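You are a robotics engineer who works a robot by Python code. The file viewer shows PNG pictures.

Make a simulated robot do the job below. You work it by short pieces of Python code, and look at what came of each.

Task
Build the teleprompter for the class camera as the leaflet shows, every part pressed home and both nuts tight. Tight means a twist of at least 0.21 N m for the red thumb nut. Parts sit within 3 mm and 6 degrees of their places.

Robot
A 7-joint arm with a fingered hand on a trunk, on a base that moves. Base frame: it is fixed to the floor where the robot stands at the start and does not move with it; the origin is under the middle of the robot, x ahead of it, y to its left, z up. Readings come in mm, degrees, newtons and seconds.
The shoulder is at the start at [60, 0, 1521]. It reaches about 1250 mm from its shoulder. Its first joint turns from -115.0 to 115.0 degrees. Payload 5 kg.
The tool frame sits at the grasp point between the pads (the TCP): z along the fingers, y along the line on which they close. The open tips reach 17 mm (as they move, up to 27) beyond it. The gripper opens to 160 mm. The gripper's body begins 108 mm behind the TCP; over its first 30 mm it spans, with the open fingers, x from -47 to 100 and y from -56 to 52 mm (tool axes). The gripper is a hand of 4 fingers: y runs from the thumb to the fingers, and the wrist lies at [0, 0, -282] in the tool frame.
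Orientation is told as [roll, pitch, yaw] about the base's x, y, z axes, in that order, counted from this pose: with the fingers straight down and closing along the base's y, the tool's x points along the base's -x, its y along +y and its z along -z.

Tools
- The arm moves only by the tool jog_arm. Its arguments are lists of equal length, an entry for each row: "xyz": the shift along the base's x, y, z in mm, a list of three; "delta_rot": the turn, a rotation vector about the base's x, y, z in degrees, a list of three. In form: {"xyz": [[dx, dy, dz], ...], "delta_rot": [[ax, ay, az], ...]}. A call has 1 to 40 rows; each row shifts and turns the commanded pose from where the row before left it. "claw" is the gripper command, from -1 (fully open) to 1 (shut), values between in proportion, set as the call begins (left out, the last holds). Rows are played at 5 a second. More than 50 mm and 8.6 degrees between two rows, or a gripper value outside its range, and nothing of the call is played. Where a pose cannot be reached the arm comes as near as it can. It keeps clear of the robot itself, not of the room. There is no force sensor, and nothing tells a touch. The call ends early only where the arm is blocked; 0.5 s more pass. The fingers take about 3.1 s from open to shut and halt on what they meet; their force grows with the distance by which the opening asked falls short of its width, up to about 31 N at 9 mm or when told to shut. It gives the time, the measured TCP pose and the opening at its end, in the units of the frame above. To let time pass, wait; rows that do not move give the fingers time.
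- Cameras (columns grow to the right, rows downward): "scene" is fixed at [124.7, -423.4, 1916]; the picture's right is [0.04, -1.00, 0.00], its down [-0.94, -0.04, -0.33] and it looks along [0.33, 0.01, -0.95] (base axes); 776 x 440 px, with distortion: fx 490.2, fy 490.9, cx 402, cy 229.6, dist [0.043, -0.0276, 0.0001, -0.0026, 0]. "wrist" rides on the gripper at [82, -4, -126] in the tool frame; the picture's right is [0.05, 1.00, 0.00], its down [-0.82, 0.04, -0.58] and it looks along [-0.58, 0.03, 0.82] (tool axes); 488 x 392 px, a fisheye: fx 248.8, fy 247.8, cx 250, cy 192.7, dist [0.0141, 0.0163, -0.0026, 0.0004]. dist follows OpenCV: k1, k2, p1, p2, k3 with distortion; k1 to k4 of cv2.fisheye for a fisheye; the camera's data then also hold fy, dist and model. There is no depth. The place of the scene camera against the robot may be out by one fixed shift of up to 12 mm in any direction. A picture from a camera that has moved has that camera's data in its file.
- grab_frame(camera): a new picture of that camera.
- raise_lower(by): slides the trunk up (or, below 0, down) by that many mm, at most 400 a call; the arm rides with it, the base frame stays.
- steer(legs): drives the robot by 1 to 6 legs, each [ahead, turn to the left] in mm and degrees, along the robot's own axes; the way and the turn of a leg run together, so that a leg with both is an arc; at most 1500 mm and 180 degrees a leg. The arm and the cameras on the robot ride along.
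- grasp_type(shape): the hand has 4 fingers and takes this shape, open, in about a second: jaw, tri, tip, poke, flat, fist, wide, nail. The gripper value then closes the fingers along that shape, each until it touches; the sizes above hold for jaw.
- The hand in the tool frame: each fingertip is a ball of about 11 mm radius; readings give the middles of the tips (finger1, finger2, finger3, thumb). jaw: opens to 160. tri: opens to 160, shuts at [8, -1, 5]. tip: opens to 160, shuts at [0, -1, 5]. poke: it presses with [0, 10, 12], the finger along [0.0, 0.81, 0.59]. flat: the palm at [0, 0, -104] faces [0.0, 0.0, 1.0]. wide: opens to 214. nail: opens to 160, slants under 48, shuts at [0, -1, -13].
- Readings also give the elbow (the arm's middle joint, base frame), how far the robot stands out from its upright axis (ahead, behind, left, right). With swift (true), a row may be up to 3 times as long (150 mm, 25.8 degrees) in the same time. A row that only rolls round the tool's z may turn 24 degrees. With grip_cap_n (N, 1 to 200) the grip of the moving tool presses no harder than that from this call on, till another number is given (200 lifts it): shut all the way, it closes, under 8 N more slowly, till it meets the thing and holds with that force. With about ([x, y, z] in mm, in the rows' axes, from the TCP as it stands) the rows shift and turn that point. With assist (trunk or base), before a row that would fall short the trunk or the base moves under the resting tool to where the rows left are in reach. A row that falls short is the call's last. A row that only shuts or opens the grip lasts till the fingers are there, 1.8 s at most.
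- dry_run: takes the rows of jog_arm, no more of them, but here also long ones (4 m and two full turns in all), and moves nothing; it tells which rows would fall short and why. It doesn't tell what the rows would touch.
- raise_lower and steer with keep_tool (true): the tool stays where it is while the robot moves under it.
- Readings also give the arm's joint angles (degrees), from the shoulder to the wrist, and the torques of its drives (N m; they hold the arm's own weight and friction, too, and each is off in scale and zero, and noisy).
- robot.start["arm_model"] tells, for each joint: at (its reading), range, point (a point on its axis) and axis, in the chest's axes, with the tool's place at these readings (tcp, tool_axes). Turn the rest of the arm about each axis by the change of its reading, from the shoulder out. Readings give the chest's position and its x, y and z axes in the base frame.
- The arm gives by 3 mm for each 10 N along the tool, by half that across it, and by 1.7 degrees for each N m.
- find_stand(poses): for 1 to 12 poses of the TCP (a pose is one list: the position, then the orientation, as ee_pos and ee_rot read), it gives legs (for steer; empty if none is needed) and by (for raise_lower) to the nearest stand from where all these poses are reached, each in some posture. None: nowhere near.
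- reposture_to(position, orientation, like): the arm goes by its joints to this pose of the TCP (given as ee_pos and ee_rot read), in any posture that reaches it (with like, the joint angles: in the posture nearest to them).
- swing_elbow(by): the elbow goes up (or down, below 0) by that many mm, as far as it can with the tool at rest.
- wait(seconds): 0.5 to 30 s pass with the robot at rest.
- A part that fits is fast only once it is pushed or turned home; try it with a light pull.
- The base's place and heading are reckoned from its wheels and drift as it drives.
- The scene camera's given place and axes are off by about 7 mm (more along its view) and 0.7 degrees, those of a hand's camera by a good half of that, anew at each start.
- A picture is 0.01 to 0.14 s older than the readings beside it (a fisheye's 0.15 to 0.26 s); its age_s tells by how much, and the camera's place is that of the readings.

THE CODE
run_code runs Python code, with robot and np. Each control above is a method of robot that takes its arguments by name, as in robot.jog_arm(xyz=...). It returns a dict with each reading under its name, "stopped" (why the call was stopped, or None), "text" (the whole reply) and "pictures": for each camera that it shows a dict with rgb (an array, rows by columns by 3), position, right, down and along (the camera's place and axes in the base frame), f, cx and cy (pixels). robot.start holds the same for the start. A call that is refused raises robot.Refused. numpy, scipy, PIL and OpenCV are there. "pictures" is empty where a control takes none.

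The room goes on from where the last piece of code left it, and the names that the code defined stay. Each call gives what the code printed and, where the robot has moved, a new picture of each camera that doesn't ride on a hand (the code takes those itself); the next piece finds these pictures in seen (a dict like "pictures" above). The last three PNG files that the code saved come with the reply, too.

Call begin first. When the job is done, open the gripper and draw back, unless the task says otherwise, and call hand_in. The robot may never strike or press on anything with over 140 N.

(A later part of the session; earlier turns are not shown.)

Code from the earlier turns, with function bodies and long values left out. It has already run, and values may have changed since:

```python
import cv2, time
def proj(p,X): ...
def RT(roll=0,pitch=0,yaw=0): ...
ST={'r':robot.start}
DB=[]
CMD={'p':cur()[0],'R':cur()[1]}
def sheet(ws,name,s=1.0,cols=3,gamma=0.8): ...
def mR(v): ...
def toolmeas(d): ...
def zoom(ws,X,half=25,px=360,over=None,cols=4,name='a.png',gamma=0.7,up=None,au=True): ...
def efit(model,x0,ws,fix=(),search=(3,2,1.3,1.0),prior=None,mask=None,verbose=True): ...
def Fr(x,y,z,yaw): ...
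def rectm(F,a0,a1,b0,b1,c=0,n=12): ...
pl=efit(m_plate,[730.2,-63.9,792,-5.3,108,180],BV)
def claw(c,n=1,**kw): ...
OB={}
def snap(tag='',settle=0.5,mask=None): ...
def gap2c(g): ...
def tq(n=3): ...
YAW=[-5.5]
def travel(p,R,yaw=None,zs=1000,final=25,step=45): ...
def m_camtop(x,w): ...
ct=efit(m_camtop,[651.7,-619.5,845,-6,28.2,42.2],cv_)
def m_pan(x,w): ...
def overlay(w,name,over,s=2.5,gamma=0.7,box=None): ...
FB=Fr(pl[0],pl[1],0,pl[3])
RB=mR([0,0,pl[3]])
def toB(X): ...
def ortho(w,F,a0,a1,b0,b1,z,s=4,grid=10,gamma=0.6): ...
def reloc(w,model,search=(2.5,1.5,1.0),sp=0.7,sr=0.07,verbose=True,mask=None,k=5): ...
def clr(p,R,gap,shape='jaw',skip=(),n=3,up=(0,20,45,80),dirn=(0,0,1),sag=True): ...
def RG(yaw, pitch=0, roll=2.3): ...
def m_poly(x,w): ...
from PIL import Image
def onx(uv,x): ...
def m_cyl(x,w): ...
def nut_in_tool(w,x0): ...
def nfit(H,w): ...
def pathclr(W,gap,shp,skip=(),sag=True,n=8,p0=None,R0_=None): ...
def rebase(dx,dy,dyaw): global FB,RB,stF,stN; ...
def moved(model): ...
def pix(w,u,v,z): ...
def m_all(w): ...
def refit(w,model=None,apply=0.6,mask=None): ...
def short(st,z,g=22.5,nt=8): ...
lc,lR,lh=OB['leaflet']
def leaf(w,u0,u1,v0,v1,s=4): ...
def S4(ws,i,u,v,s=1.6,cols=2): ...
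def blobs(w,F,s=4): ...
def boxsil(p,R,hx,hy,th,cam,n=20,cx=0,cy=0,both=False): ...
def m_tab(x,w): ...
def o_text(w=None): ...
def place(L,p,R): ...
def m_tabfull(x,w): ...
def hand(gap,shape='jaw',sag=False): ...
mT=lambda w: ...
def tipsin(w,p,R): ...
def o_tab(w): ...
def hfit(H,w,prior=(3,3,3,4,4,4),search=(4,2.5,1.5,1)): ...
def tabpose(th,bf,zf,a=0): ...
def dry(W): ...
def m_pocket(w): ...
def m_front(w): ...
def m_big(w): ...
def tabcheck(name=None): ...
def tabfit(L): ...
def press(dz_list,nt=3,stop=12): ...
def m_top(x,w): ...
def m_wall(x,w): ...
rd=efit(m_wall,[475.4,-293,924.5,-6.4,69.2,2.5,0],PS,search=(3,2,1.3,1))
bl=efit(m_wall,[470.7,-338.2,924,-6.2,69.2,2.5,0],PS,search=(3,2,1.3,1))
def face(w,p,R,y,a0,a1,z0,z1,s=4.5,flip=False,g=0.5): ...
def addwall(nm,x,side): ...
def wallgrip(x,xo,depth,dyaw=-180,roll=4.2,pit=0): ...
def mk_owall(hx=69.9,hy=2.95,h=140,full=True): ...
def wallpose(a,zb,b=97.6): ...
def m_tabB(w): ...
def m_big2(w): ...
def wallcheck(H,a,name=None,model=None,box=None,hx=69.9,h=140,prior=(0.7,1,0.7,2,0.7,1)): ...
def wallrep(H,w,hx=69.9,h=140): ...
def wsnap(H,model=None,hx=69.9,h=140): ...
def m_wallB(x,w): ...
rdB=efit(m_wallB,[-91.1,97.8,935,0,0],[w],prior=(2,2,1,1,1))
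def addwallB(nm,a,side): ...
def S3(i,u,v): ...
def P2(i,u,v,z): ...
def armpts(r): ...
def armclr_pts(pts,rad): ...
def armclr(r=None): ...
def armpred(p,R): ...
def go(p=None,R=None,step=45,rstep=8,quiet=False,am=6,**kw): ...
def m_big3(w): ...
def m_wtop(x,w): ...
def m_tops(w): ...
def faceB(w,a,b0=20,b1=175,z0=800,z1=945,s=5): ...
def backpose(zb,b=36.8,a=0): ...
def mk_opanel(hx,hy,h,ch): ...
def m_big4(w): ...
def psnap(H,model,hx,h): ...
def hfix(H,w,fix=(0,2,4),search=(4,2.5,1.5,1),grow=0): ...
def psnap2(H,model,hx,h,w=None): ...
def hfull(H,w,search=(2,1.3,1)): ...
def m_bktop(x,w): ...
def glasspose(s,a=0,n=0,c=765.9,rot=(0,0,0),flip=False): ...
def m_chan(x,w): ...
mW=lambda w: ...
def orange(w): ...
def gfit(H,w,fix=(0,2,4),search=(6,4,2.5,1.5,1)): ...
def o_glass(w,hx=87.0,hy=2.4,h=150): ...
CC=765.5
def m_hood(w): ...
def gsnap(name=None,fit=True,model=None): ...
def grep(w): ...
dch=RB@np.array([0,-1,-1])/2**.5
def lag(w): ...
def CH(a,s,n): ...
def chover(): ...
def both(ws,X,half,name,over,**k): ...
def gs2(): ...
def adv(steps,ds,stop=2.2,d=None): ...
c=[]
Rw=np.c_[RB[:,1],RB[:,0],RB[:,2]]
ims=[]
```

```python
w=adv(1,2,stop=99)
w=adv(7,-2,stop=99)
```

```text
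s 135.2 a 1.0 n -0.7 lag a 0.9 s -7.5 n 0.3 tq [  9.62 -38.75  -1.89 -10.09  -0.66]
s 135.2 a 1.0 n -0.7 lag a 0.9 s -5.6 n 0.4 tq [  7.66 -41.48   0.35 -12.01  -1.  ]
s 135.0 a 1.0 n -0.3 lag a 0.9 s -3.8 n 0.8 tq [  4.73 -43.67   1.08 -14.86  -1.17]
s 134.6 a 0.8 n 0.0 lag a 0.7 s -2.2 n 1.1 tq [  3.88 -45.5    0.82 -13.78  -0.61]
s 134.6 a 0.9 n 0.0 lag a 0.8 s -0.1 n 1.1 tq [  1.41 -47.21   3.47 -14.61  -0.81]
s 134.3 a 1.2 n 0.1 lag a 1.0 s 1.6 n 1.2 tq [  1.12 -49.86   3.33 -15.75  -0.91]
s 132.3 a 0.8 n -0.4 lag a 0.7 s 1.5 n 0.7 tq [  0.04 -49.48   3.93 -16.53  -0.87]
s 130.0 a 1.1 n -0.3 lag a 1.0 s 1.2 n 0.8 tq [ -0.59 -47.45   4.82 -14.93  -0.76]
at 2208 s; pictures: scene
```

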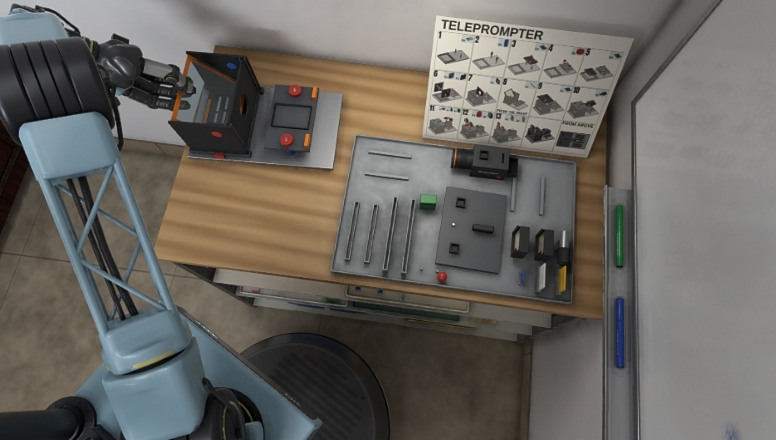

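```python
w=adv(1,9,stop=99)
w=adv(3,2.7,stop=99); print(w['tp']-toolmeas(w)[0]); tq(2)
w=adv(1,-10,stop=99)
w=adv(3,-2,stop=99)
```

```text
s 135.2 a 0.6 n -0.3 lag a 0.5 s -2.6 n 0.8 tq [  3.63 -44.63   2.13 -11.62  -0.29]
s 135.2 a 0.3 n -0.8 lag a 0.2 s -5.2 n 0.3 tq [  9.54 -42.82  -0.45 -10.43  -0.94]
s 135.7 a 0.3 n -0.7 lag a 0.2 s -7.4 n 0.4 tq [ 12.15 -38.3   -3.14  -8.23  -0.53]
s 135.8 a 0.2 n -0.5 lag a 0.1 s -10.0 n 0.5 tq [ 13.61 -34.46  -3.83  -5.39   0.25]
[-0.39  0.21  0.21]
s 135.1 a 0.3 n -0.4 lag a 0.2 s -0.7 n 0.7 tq [  2.72 -46.14   2.69 -14.85  -0.97]
s 135.0 a 0.3 n -0.5 lag a 0.2 s 1.2 n 0.5 tq [  0.51 -47.9    3.74 -14.12  -0.85]
s 133.2 a 0.2 n -0.5 lag a 0.1 s 1.3 n 0.5 tq [ -0.13 -48.9    5.06 -15.49  -0.88]
s 131.4 a 0.3 n -0.1 lag a 0.2 s 1.6 n 1.0 tq [  0.24 -49.24   2.65 -16.65  -0.97]
at 2219 s; pictures: scene
```

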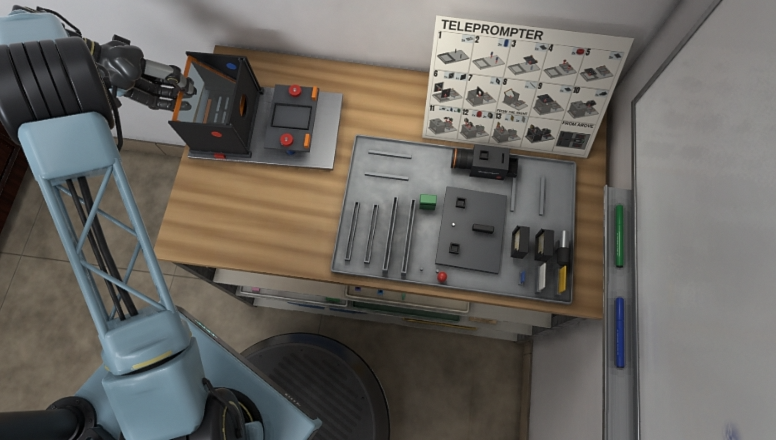

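```python
w=adv(1,8,stop=99); w=adv(1,-2,stop=99)
claw(gap2c(30),2); w=snap(); print(ST['r']['finger_gap'])
go(CMD['p']-dch*50,step=8,quiet=True); w=snap(); reloc(w,m_hood)
gp,gR=glasspose(135,c=CC); 
overlay(w,'g.png',[l[0] for l in m_hood(w)]+[(P@gR.T+gp,(255,0,0)) for P,T in o_glass({'position':gR.T@(w['position']-gp)})],gamma=0.6)
```

```text
s 135.0 a 0.2 n -0.3 lag a 0.1 s -2.9 n 0.7 tq [  5.97 -45.36   0.03 -12.82  -0.94]
s 134.7 a 0.2 n 0.1 lag a 0.2 s -1.2 n 1.2 tq [  3.51 -46.3    2.19 -14.66  -1.1 ]
30.6
reloc [ 0.23 -0.84  0.24 -0.    0.    0.  ] mad 0.21 n 266 true-cmd [ 0.19 -2.69 -1.07] [-0.14 -0.04  0.06]
at 2226 s; pictures: scene, g.png
```

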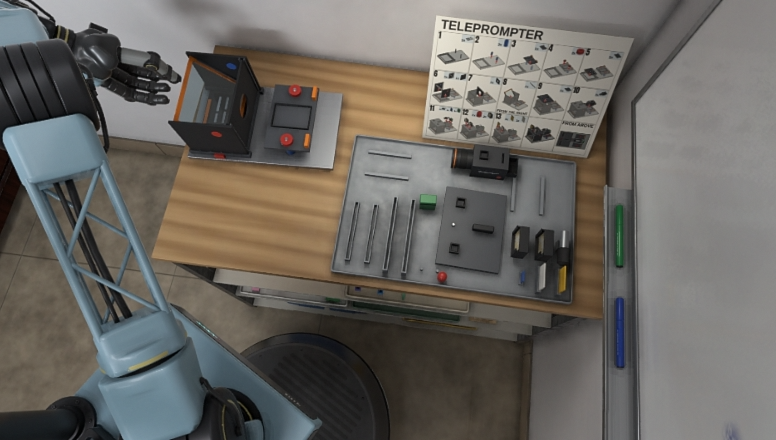

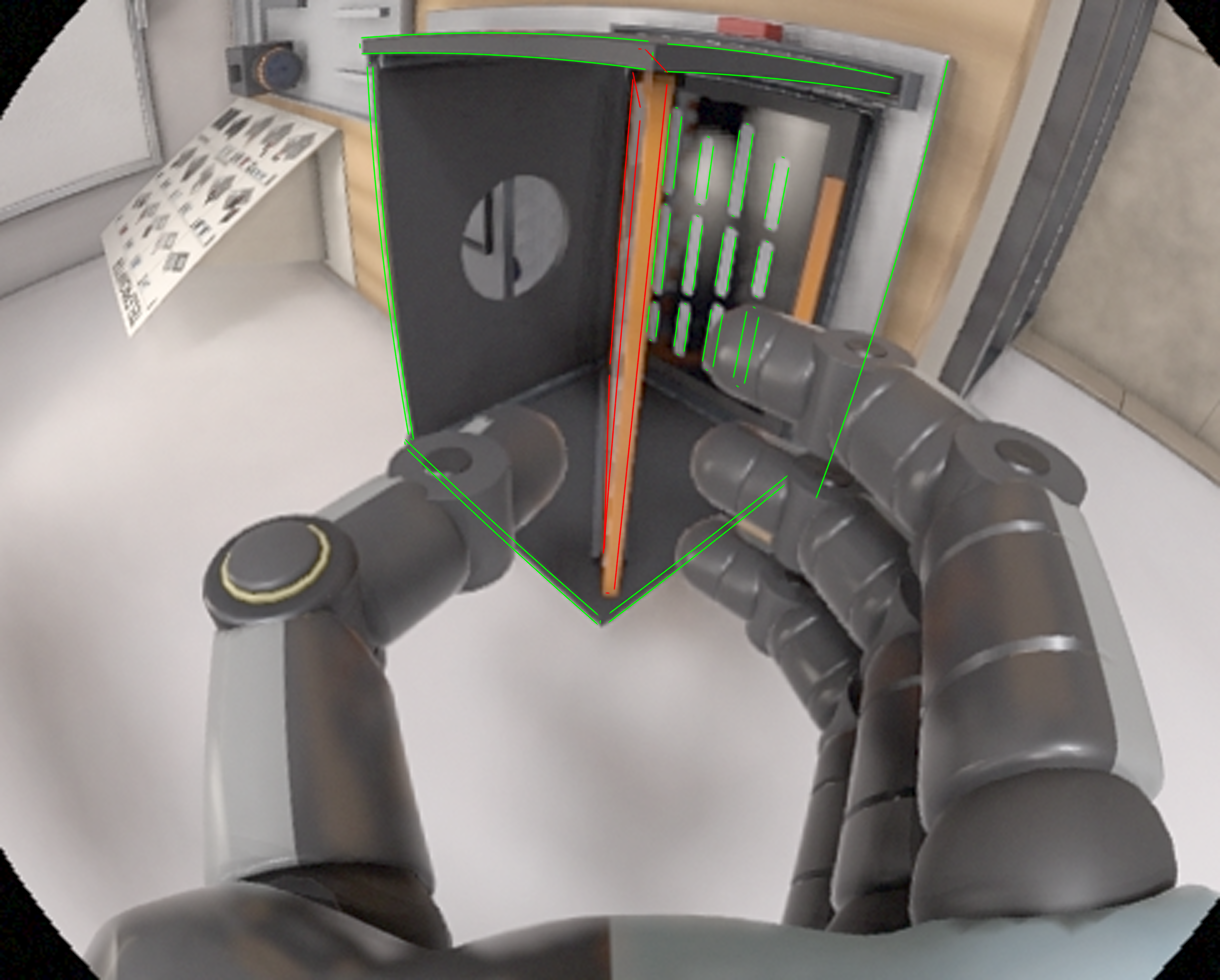

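```python
print(lc,lh)
best=[]
for i in range(4,12):
    im=leaf(DB[i],-215,215,-160,160,s=1.1); cv2.putText(im,str(i),(5,20),0,0.7,(255,0,0),2); best.append(im)
Image.fromarray(np.vstack([np.hstack(best[:4]),np.hstack(best[4:])])).save('a.png')
print(OB.keys())
```

```text
[ 787.24 -676.82  924.38] [212. 152.   4.]
dict_keys(['table', 'rim0', 'rim1', 'rim2', 'rim3', 'leaflet', 'camera', 'lens', 'bay', 'battery', 'gbar', 'yellow', 'white', 'sd', 'yhold', 'whold', 'shold', 'mic', 'light2', 'light1', 'lid', 'handle', 'sockA', 'sockB', 'lidpeg', 'ghold', 'cap', 'peg1', 'peg2', 'base', 'stN', 'stF', 'spF', 'spN', 'cplate', 'pocket', 'tabF', 'tabN', 'slotF', 'slotN', 'cross', 'cbar1', 'cbar2', 'khold', 'nutF', 'nutN', 'ledge', 'wall', 'tabletB', 'redB', 'redBrail', 'redBslant', 'backwall', 'blueB', 'blueBrail', 'blueBslant', 'backB'])
at 2226 s; pictures: a.png
```

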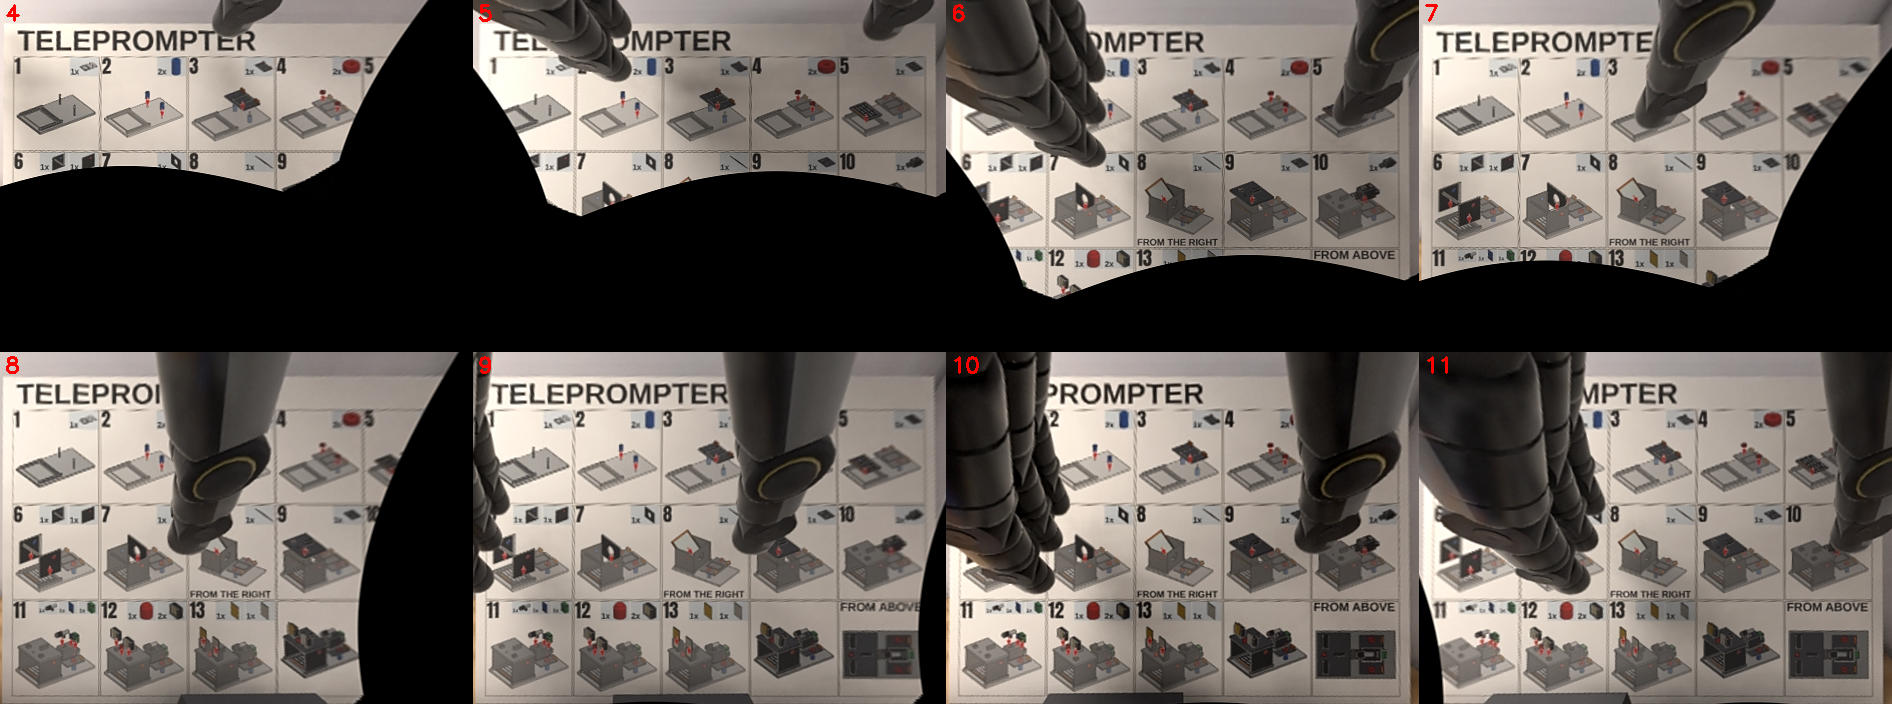

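```python
def cell(i,r,c,s=7): return leaf(DB[i],-203+c*80,-203+(c+1)*80+2,-110+r*87,-110+(r+1)*87+2,s=s)
ims=[cell(6,1,3),cell(6,1,4),cell(9,2,0),cell(9,2,1),cell(10,2,3),cell(11,2,4)]
Image.fromarray(np.vstack([np.hstack(ims[:3]),np.hstack(ims[3:])])).save('a.png')
```

```text
at 2226 s; pictures: a.png
```

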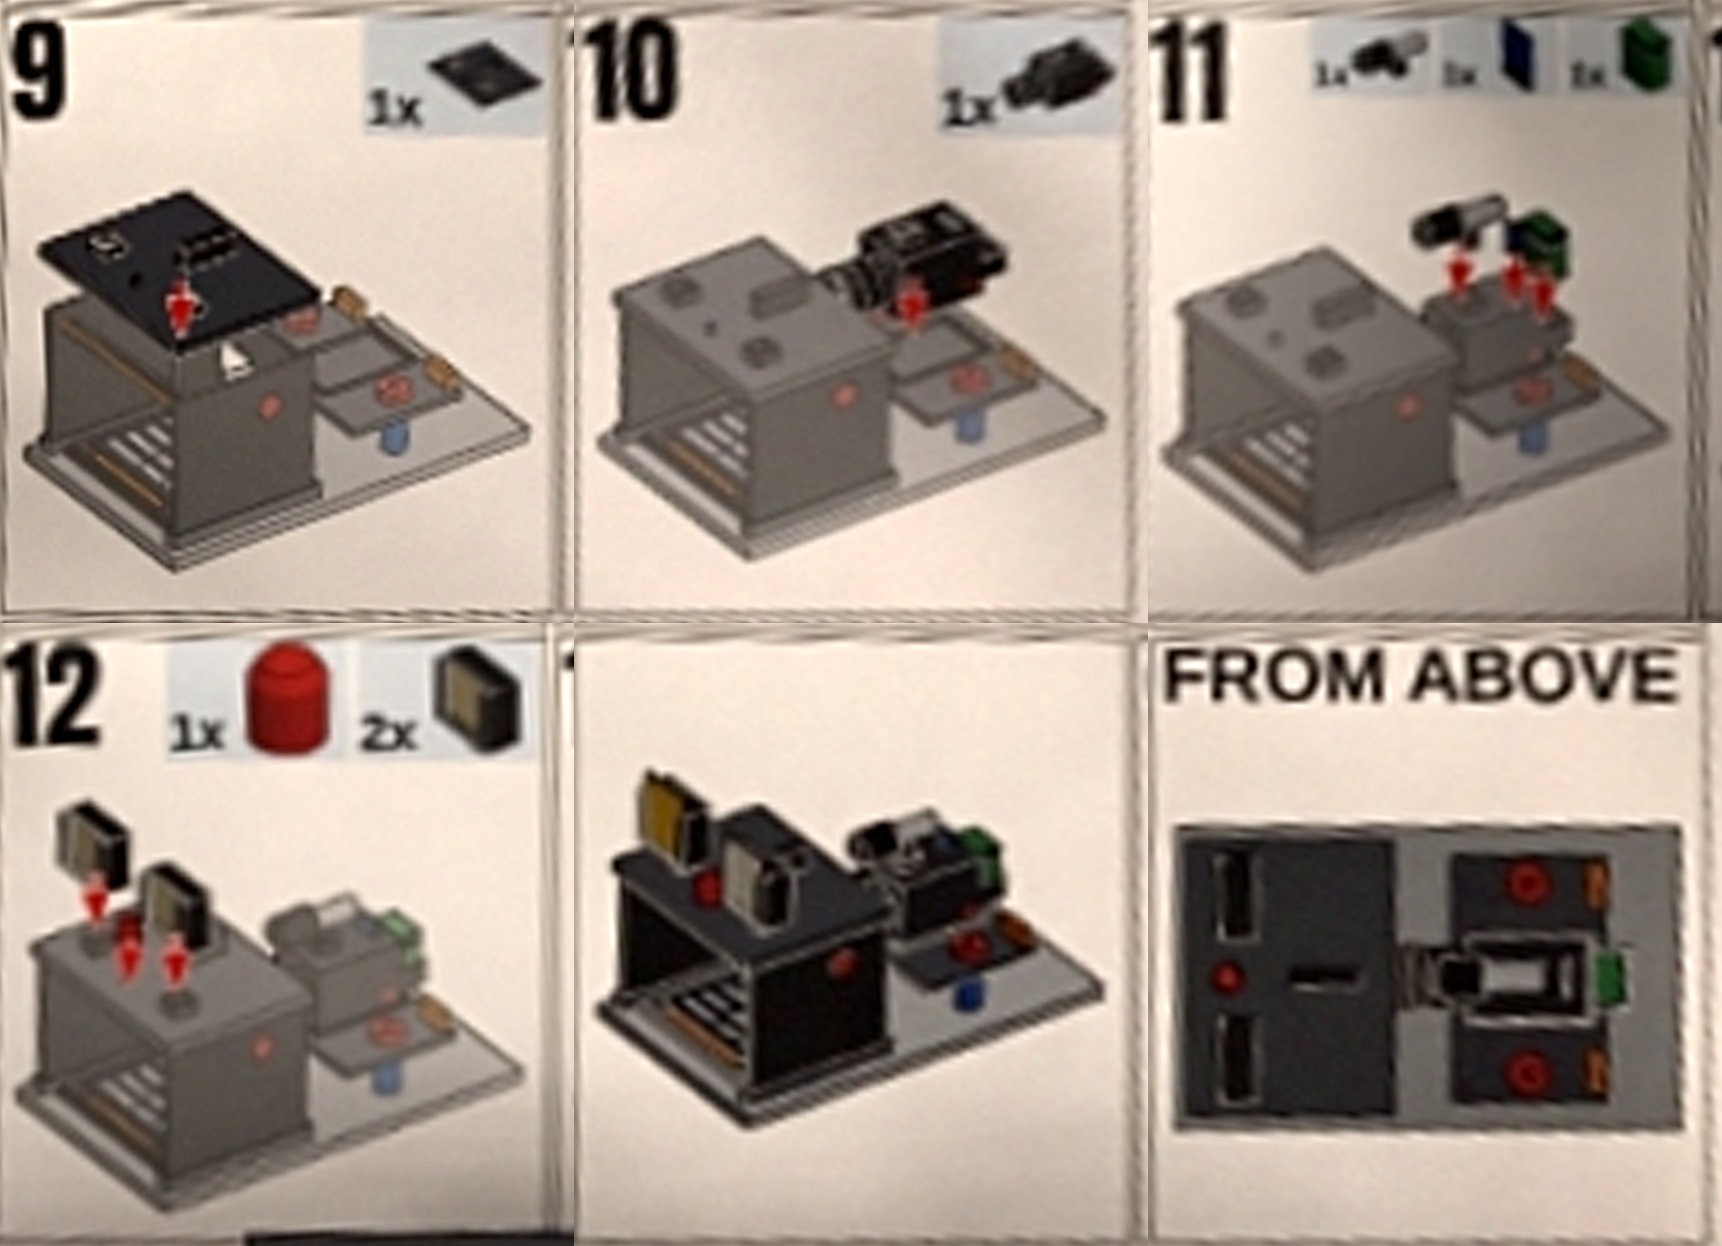

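```python
go(CMD['p']-dch*60,step=20,quiet=True); print(CMD['p'])
go([600,120,1020],RT(0,0,-6),step=30,quiet=True); YAW[0]=-6
claw(-1,2)
print(OB['lid'],OB['handle'],OB['sockA'],OB['sockB'],OB['lidpeg'])
LV=[]
for yaw,off in((-8,(0,0)),(-98,(0,0)),(-188,(0,0)),(-278,(0,0))):
    travel([488,-578,900],RT(0,0,yaw),yaw=yaw,zs=1000 if not LV else 900); LV.append(snap())
sheet(LV,'a.png') if 'sheet' in globals() else None
```

```text
[765.03 168.03 993.01]
(array([ 488.3, -577.5,  791. ]), array([[ 0.99,  0.14,  0.  ],
       [-0.14,  0.99, -0.  ],
       [-0.  ,  0.  ,  1.  ]]), array([98. , 73.5,  6. ])) (array([ 485.3, -602.5,  800. ]), array([[-0.13,  0.99,  0.  ],
       [-0.99, -0.13, -0.  ],
       [-0.  ,  0.  ,  1.  ]]), array([25.71,  6.5 , 15.  ])) (array([ 549. , -543. ,  795.5]), None, array([15. , 10.5])) (array([ 440. , -527. ,  795.5]), None, array([15. , 10.5])) (array([ 495. , -533.4,  794.5]), None, array([4. , 9.5]))
t 2237.6 pos [487.8, -580.7, 897.9] rot [0.0, 0.3, -7.6] gap 158.8 stop None q [36.0, 41.3, 33.5, 105.8, -32.3, 43.0, -101.9] elb [176.1, -446.7, 1493.5]
t 2241.1 pos [487.9, -580.1, 897.4] rot [0.0, 0.2, -97.7] gap 158.8 stop None q [19.5, 36.9, 11.2, 105.9, -10.6, 38.3, -29.5] elb [236.3, -382.1, 1515.7]
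t 2244.8 pos [488.7, -579.7, 897.4] rot [-0.2, 0.0, 172.3] gap 158.8 stop None q [1.9, 36.8, -11.7, 105.9, 11.7, 38.4, 42.2] elb [300.1, -325.2, 1516.9]
t 2248.4 pos [487.6, -580.2, 898.3] rot [-0.1, 0.0, 82.3] gap 158.8 stop None q [-13.8, 41.0, -32.9, 106.1, 32.0, 42.4, 115.8] elb [360.0, -267.9, 1492.2]
at 2249 s; pictures: scene, a.png
```

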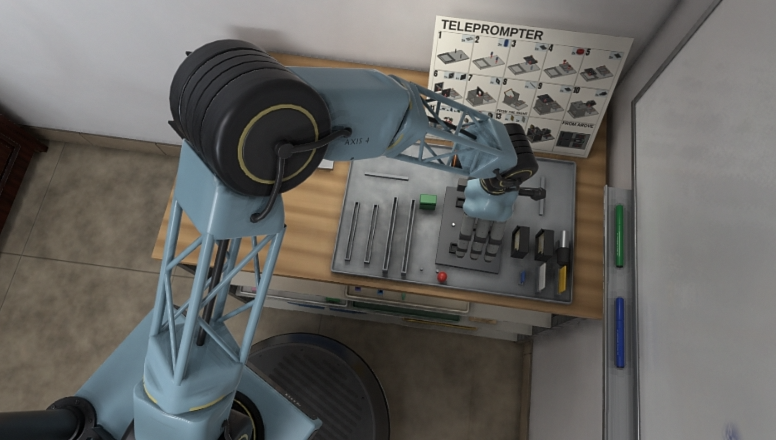

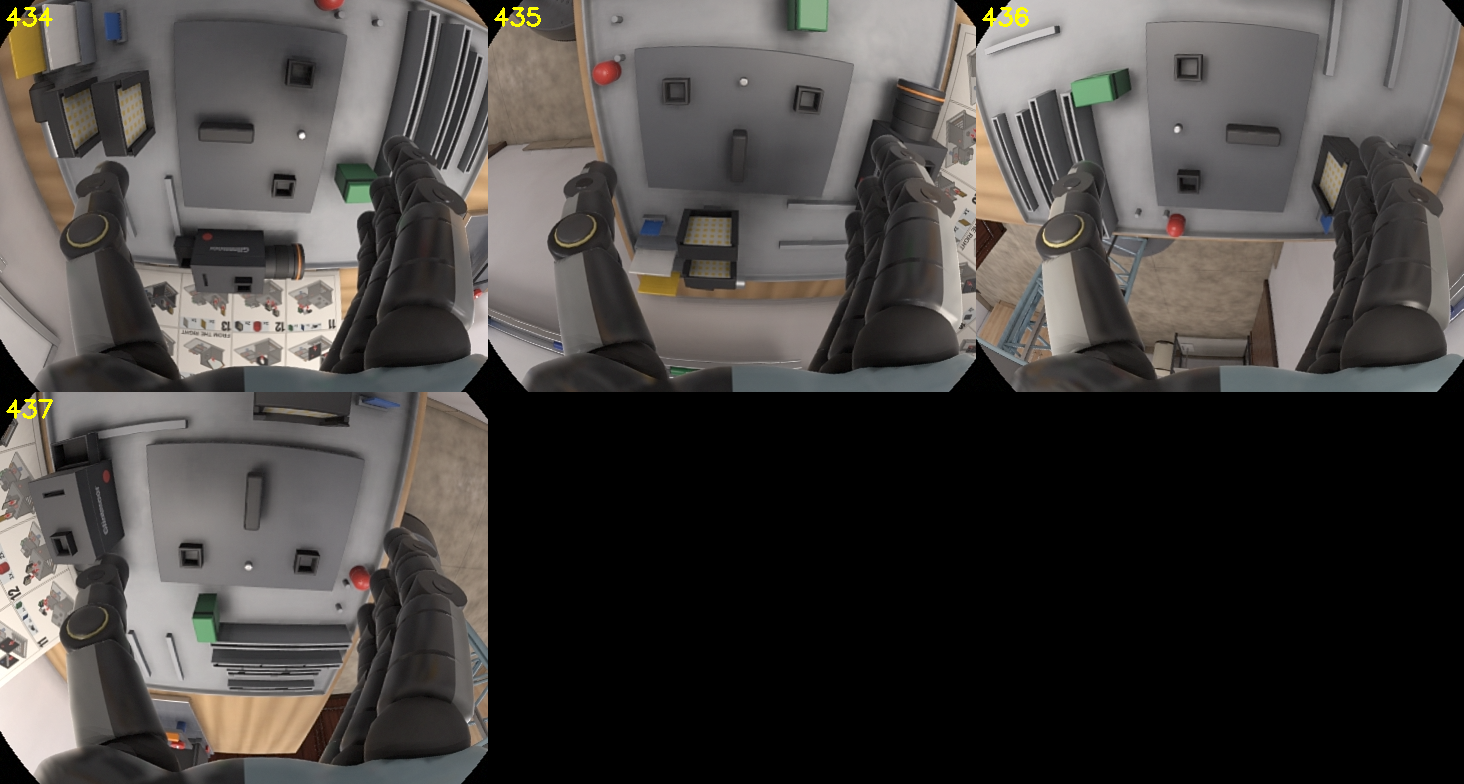

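```python
ld=efit(m_pan,[488.3,-577.5,796,-8.3,98,73.5],LV)
zoom(LV,[485.3,-602.5,808],half=35,px=450,name='a.png',up=[0,0,1])
zoom(LV,[549,-543,802],half=20,px=450,name='b.png',up=[0,0,1])
zoom(LV,[495,-533.4,802],half=20,px=450,name='c.png',up=[0,0,1])
```

```text
[ 488.26 -577.56  795.4    -8.06   98.52   74.73] mad 0.24 n 202 sd [0.07 0.07 0.17 0.05 0.1  0.09]
at 2249 s; pictures: a.png, b.png, c.png
```

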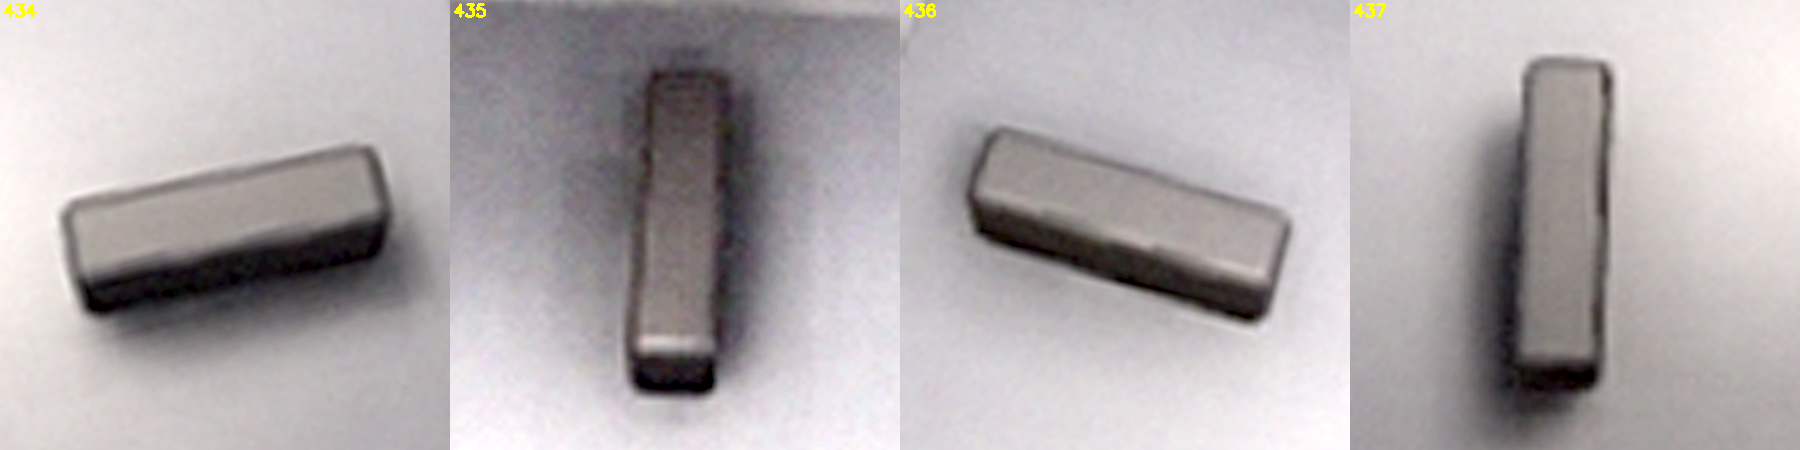

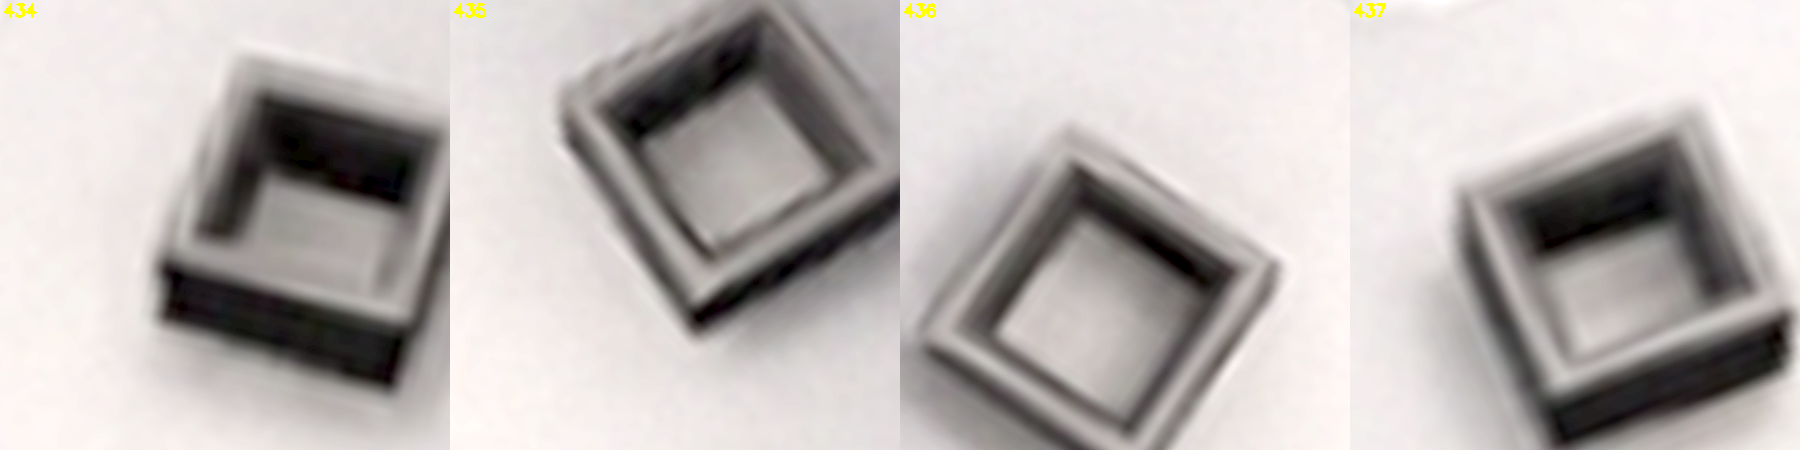

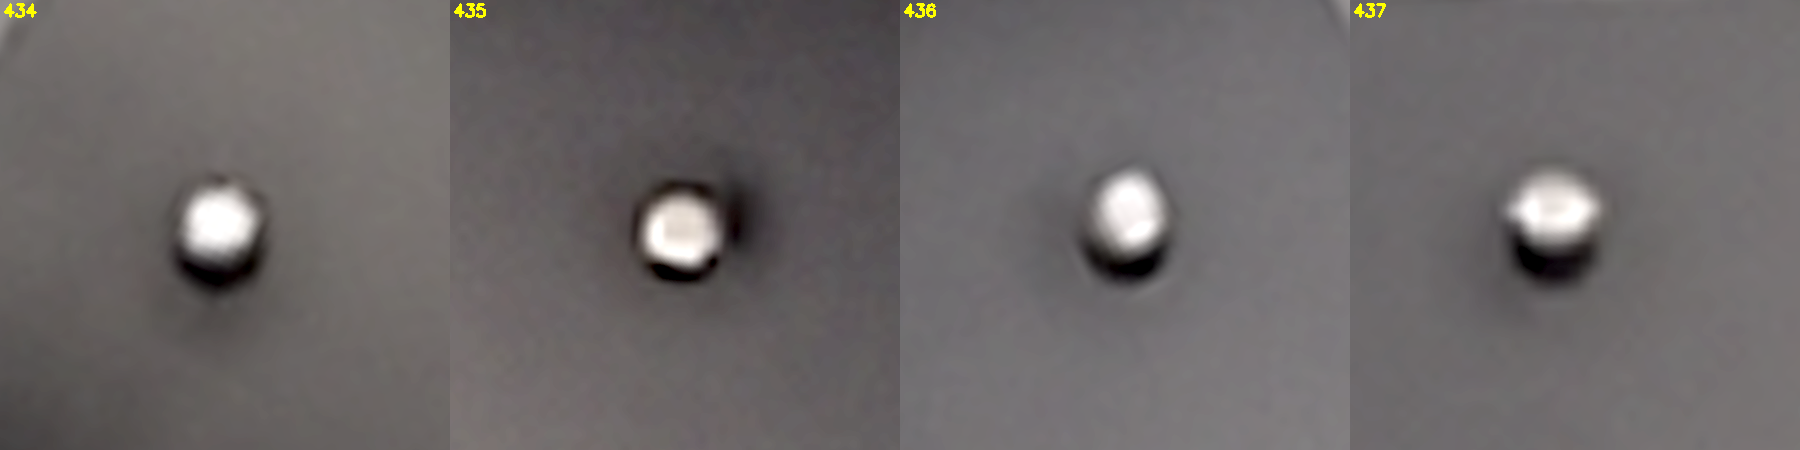

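```python
FL=Fr(*ld[:4]); RL=mR([0,0,ld[3]]); toL=lambda X:(np.array(X)-ld[:3])@RL
print(toL([549,-543,802]),toL([440,-527,802]),toL([495,-533.4,802]),toL([485.3,-602.5,814]))
def m_h(x,w): return boxsil(FL(x[0],x[1],x[2]),RL,x[3],x[4],x[2],w['position'],n=12)
hd=efit(m_h,[0,-25,16,6,25],LV)
def m_s(x,w): # centre a,b, top, inner
    return rectm(lambda a,b,c=0:FL(x[0]+a,x[1]+b,x[2]),-x[3],x[3],-x[3],x[3],n=6)
im=[ortho(v,FL,-100,100,-78,78,10,s=3) for v in LV]
Image.fromarray(np.hstack(im)).save('a.png')
```

```text
[55.29 42.74  6.6 ] [-54.87  43.29   6.6 ] [ 0.48 44.67  6.6 ] [  0.57 -25.11  18.6 ]
[ -0.04 -24.77  20.96   5.8   24.45] mad 0.23 n 161 sd [0.07 0.06 0.25 0.08 0.07]
at 2249 s; pictures: a.png
```

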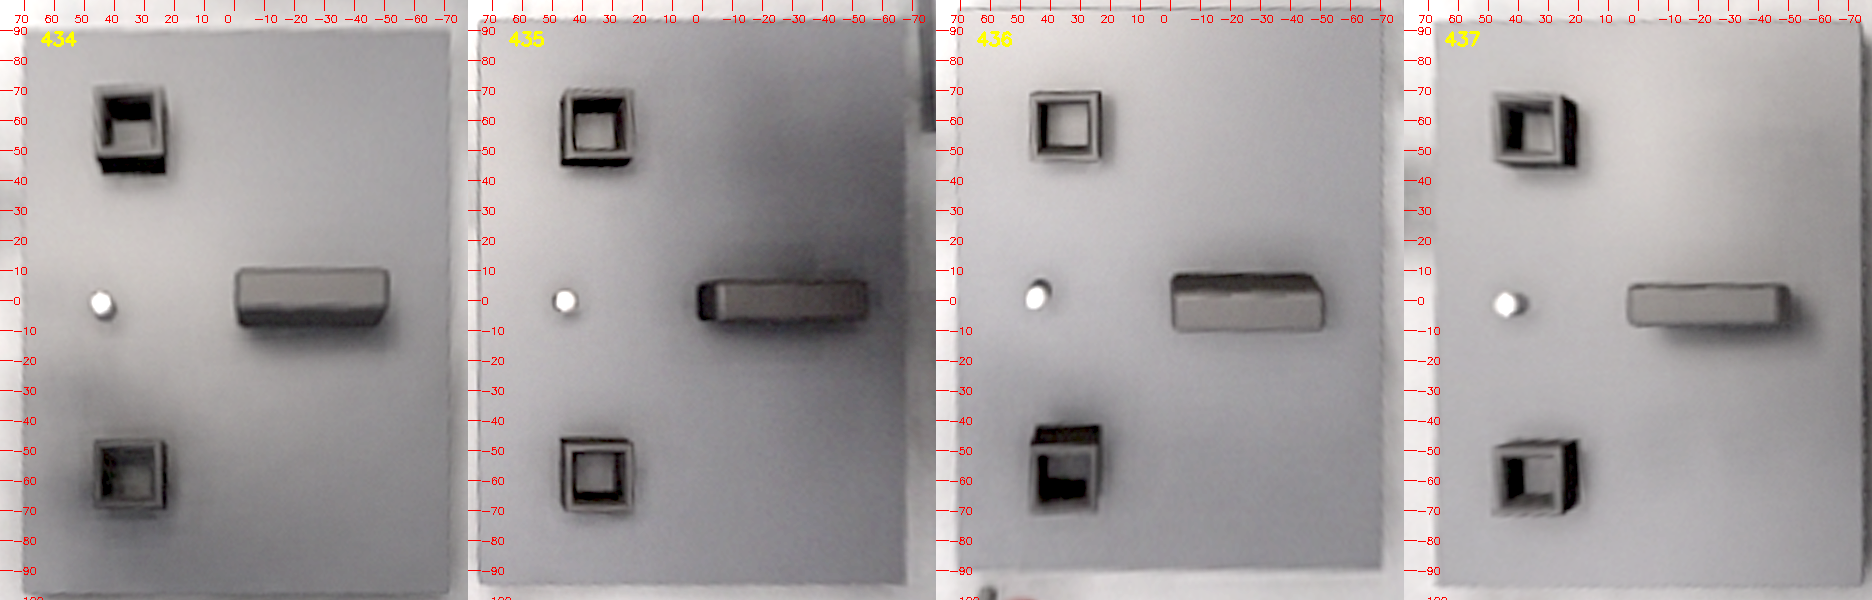

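```python
def m_s2(x,w):
    L=[]
    for s in(1,-1): L+=rectm(lambda a,b,c=0:FL(s*x[0]+a+x[4],x[1]+b,x[2]),-x[3],x[3],-x[3],x[3],n=6)
    return L
sk=efit(m_s2,[58,35,10,8.2,0],LV,search=(1.5,1.2,1))
def lowviews(X,nrm,N=4,i0=0):
    c=[]
    for i,v in enumerate(DB):
        if i<i0: continue
        d=v['position']-X; D=np.linalg.norm(d); uv=proj(v,np.array(X)[None])[0]
        if not(10<uv[0]<478 and 10<uv[1]<380) or (d@v['along'])>0: continue
        if 'mask' in v and v['mask'] is not None and v['mask'][int(uv[1]),int(uv[0])]: continue
        c.append(((d@nrm)/D/D*248*(1-(d[2]/D)**2)**0,i))
    c.sort(reverse=True); return c[:N]
for nm,X,nr in(('front',FL(0,74.7,-5),RL[:,1]),('rear',FL(0,-74.7,-5),-RL[:,1]),('far',FL(98.5,0,-5),RL[:,0]),('near',FL(-98.5,0,-5),-RL[:,0])):
    print(nm,lowviews(X,nr,8))
```

```text
[57.65 35.45  9.38  9.18 -0.04] mad 0.18 n 144 sd [0.06 0.07 0.17 0.04 0.06]
front [(np.float64(0.7837693248748494), 95), (np.float64(0.7382379453369741), 94), (np.float64(0.7170772376636249), 97), (np.float64(0.7170772376636249), 96), (np.float64(0.6952705142955223), 93), (np.float64(0.6825252880157233), 102), (np.float64(0.67930591905216), 103), (np.float64(0.661704408824432), 92)]
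rear [(np.float64(0.1349995749893415), 272), (np.float64(0.09198902431782083), 13), (np.float64(0.047689769772519666), 437), (np.float64(0.03695008681268733), 269), (np.float64(0.032780550749380334), 12), (np.float64(0.011079286388040167), 273), (np.float64(0.005125680637783056), 31), (np.float64(0.005036657091052398), 271)]
far [(np.float64(0.788941359538472), 49), (np.float64(0.6154713320311956), 48), (np.float64(0.49282537139161975), 50), (np.float64(0.4885791618289942), 47), (np.float64(0.33846514070996014), 115), (np.float64(0.3263425730301565), 85), (np.float64(0.29966615640150907), 111), (np.float64(0.20977852143845319), 269)]
near [(np.float64(0.4337460305971081), 31), (np.float64(0.40346746128361144), 34), (np.float64(0.3726406188832721), 209), (np.float64(0.14840472458277262), 367), (np.float64(0.11776923412399505), 366), (np.float64(0.10749281150353618), 365), (np.float64(0.09704857259754945), 208), (np.float64(0.08794541058019714), 299)]
at 2249 s; pictures: none, as the robot has not moved
```

```python
zoom([DB[i] for i in (95,94,97,102)],FL(-70,74.7,-5),half=45,px=450,name='a.png',up=[0,0,1])
zoom([DB[i] for i in (49,48,50,47)],FL(98.5,50,-5),half=45,px=450,name='b.png',up=[0,0,1])
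zoom([DB[i] for i in (31,34,209,298)],FL(-98.5,60,-5),half=45,px=450,name='c.png',up=[0,0,1])
```

```text
at 2249 s; pictures: a.png, b.png, c.png
```

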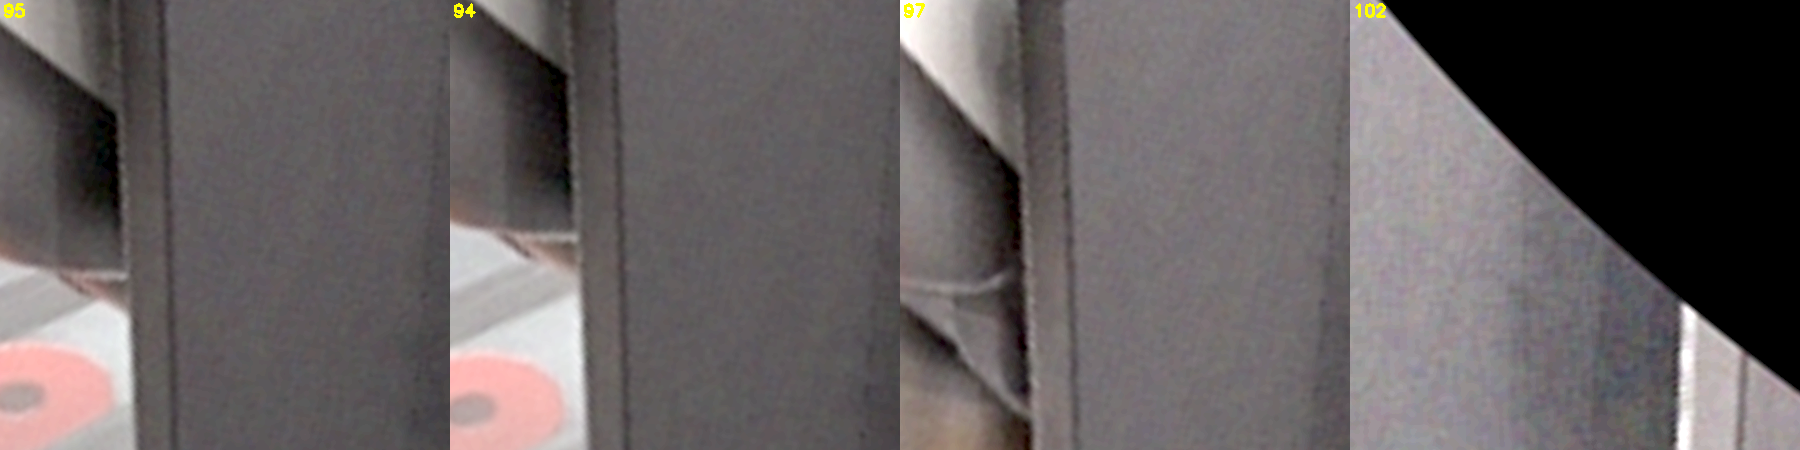

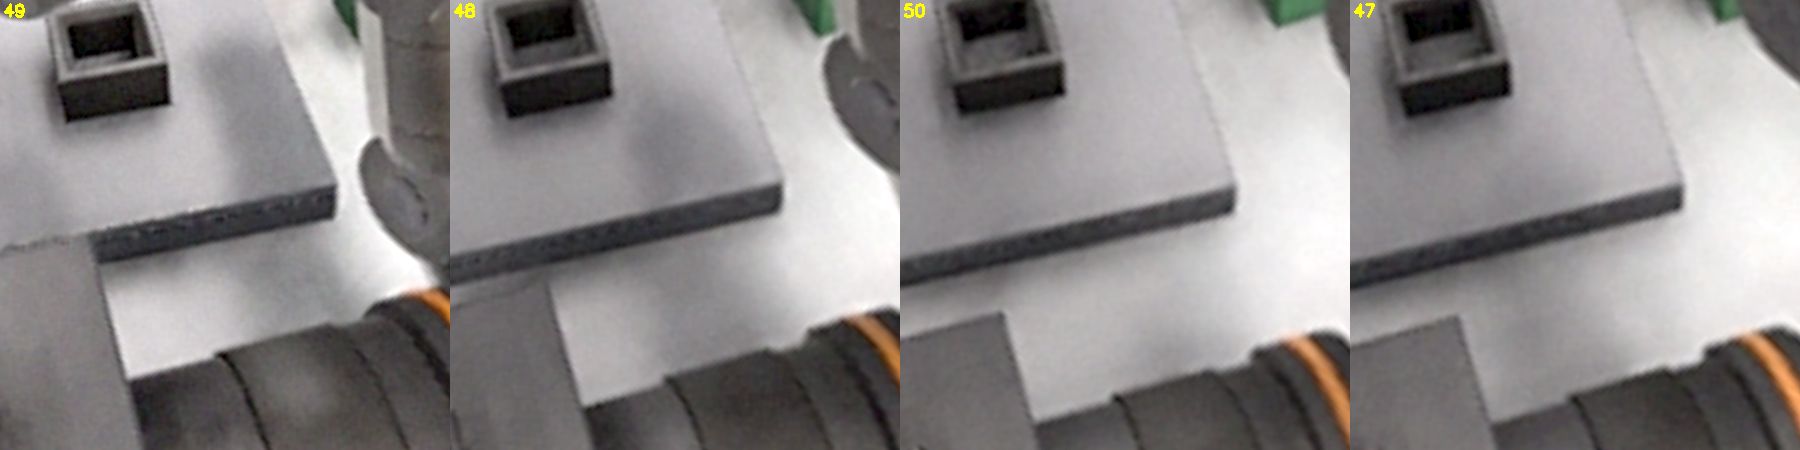

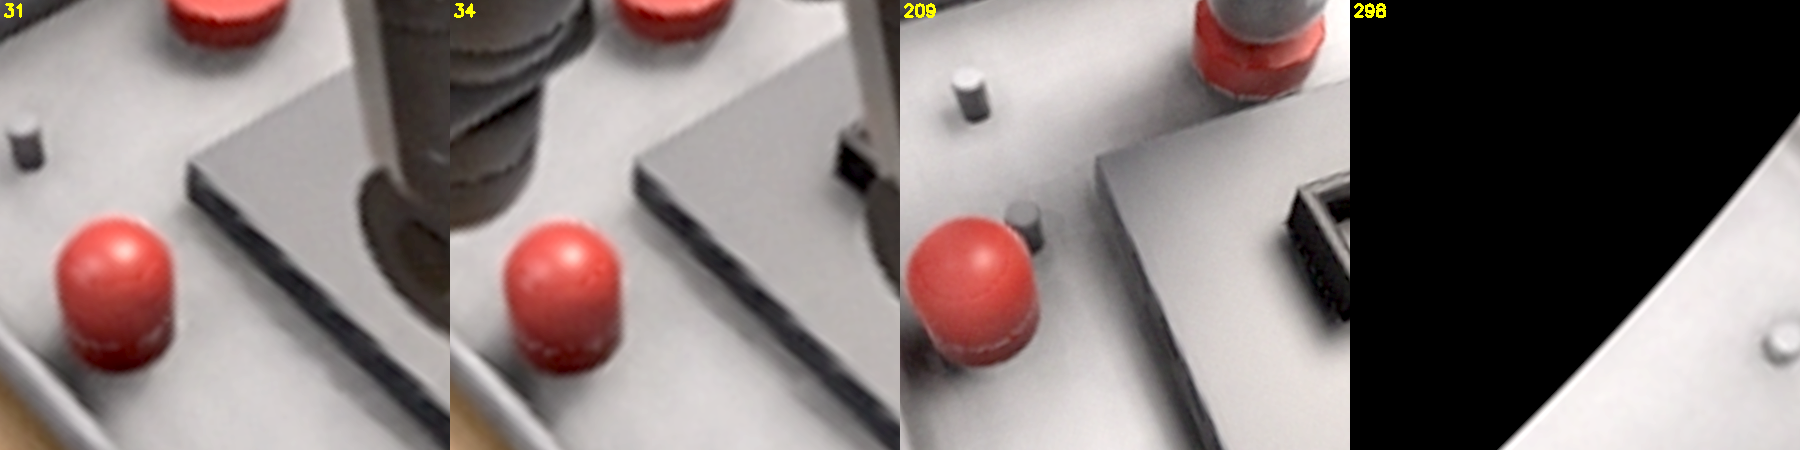

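```python
print([ (j['range']) for j in robot.start['arm_model']['joints']] if 'joints' in robot.start['arm_model'] else robot.start['arm_model'])
Rg_=RG(ld[3]-270,0,4.5); pg_=FL(0,-24.8,21)
Rp_=RG(pl[3]-270,0,4.5); pp_=FB(0,97.5-24.8,941+21)
W=[(pg_,Rg_),(pg_+[0,0,180],Rg_),(np.array([520,-130,1000]),Rp_),(pp_+[0,0,30],Rp_),(pp_+[0,0,-10],Rp_)]
print(dry(W)); print([armpred(*x) for x in W])
```

```text
{'at': [105.84, 61.17, 32.18, 93.16, -46.66, 39.93, -139.88], 'range': [[-112.0, 112.0], [-18.0, 155.0], [-147.0, 147.0], [2.0, 147.0], [-164.0, 164.0], [-115.0, 115.0], [-172.0, 172.0]], 'point': [[60.0, 0.4, -99.9], [60.0, 0.4, 0.1], [24.2, -125.8, 72.3], [-42.1, -443.5, 208.9], [9.6, -553.5, 114.9], [139.1, -707.4, -125.4], [139.1, -707.4, -195.4]], 'axis': [[0.0, -0.0003, -1.0], [0.962, -0.273, 0.0001], [-0.2392, -0.8426, 0.4824], [0.8843, 0.0161, 0.4666], [0.4135, -0.491, -0.7668], [0.7646, 0.6445, -0.0004], [-0.0002, -0.0003, -1.0]], 'slides': [False, False, False, False, False, False, False], 'tcp': [139.1, -707.5, -407.1], 'tool_axes': [[-1.0, -0.0001, 0.0002], [-0.0001, 1.0, -0.0003], [-0.0002, -0.0003, -1.0]]}
every row is in reach
fingertips at the last pose, as now bent (base frame): [[663.0, -15.0, 952.0], [666.0, 15.0, 951.0], [667.0, 45.0, 952.0], [848.0, 5.0, 939.0]]
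[(245.2, 'shelf'), (168.9, 'shelf'), (181.1, 'shelf'), (40.1, 'shelf'), (64.1, 'shelf')]
at 2249 s; pictures: scene
```

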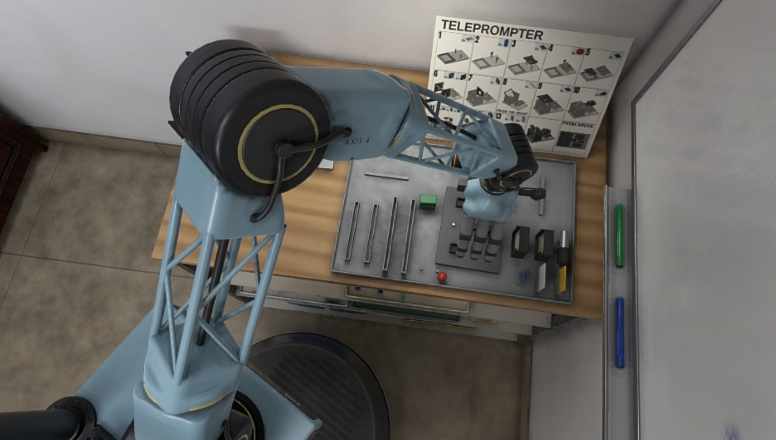

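```python
def o_lid(w,hx=98.5,hy=74.7):
    c=w['position']; I=np.eye(3); L=boxsil(np.zeros(3),I,hx,hy,10.4,c,n=24)
    for s in(1,-1): L+=rectm(lambda a,b,z=0:np.array([s*57.65+a,35.45+b,9.4]),-9.2,9.2,-9.2,9.2,n=5)
    return L
def m_lidT(w): return place(o_lid({'position':toL(w['position'])}),ld[:3],RL)
def m_tray2(w): return m_lidT(w)+m_camtop(ct,w)
for v in LV: reloc(v,m_lidT)
claw(gap2c(30),2)
go(FL(0,-24.8,48),Rg_,step=15,quiet=True); w=snap(); reloc(w,m_lidT)
print(w['tips']); overlay(w,'g.png',[l[0] for l in m_lidT(w)+m_h(hd,w)],gamma=0.6)
for z in (24,22,20): print(z,clr(FL(0,-24.8,z),Rg_,30,'jaw',sag=False),clr(FL(0,-24.8,z),Rg_,12,'jaw'))
```

```text
reloc [-0.05  0.21 -0.12  0.   -0.    0.  ] mad 0.21 n 127 true-cmd [ 0.11 -2.27 -2.41] [0.06 0.23 0.33]
reloc [ 0.32  0.03 -0.61 -0.   -0.   -0.  ] mad 0.14 n 110 true-cmd [-0.76 -1.38 -3.02] [ 0.23 -0.02  0.41]
reloc [-0.05 -0.01  0.15 -0.    0.    0.  ] mad 0.12 n 131 true-cmd [-0.13 -0.98 -1.72] [ 0.14 -0.09  0.33]
reloc [ 0.22 -1.19  0.56 -0.   -0.   -0.  ] mad 0.25 n 108 true-cmd [-1.06 -2.38 -1.28] [-0.03 -0.15  0.43]
reloc [ 0.02 -0.09 -0.67 -0.    0.    0.  ] mad 0.10 n 48 true-cmd [-0.06 -1.32 -1.92] [-0.06  0.09  0.46]
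[[ 29.8  26.    6.3]
 [  0.8  25.    6.1]
 [-30.3  24.9   6.8]
 [  0.2 -27.4   3.1]]
24 [(4.3, 'lid'), (8.0, 'handle'), (16.3, 'table')] [(-0.9, 'handle'), (5.0, 'lid'), (17.0, 'table')]
22 [(2.3, 'lid'), (8.0, 'handle'), (14.3, 'table')] [(-0.9, 'handle'), (3.0, 'lid'), (15.0, 'table')]
20 [(0.3, 'lid'), (8.0, 'handle'), (12.3, 'table')] [(-0.9, 'handle'), (1.0, 'lid'), (13.0, 'table')]
at 2254 s; pictures: scene, g.png
```

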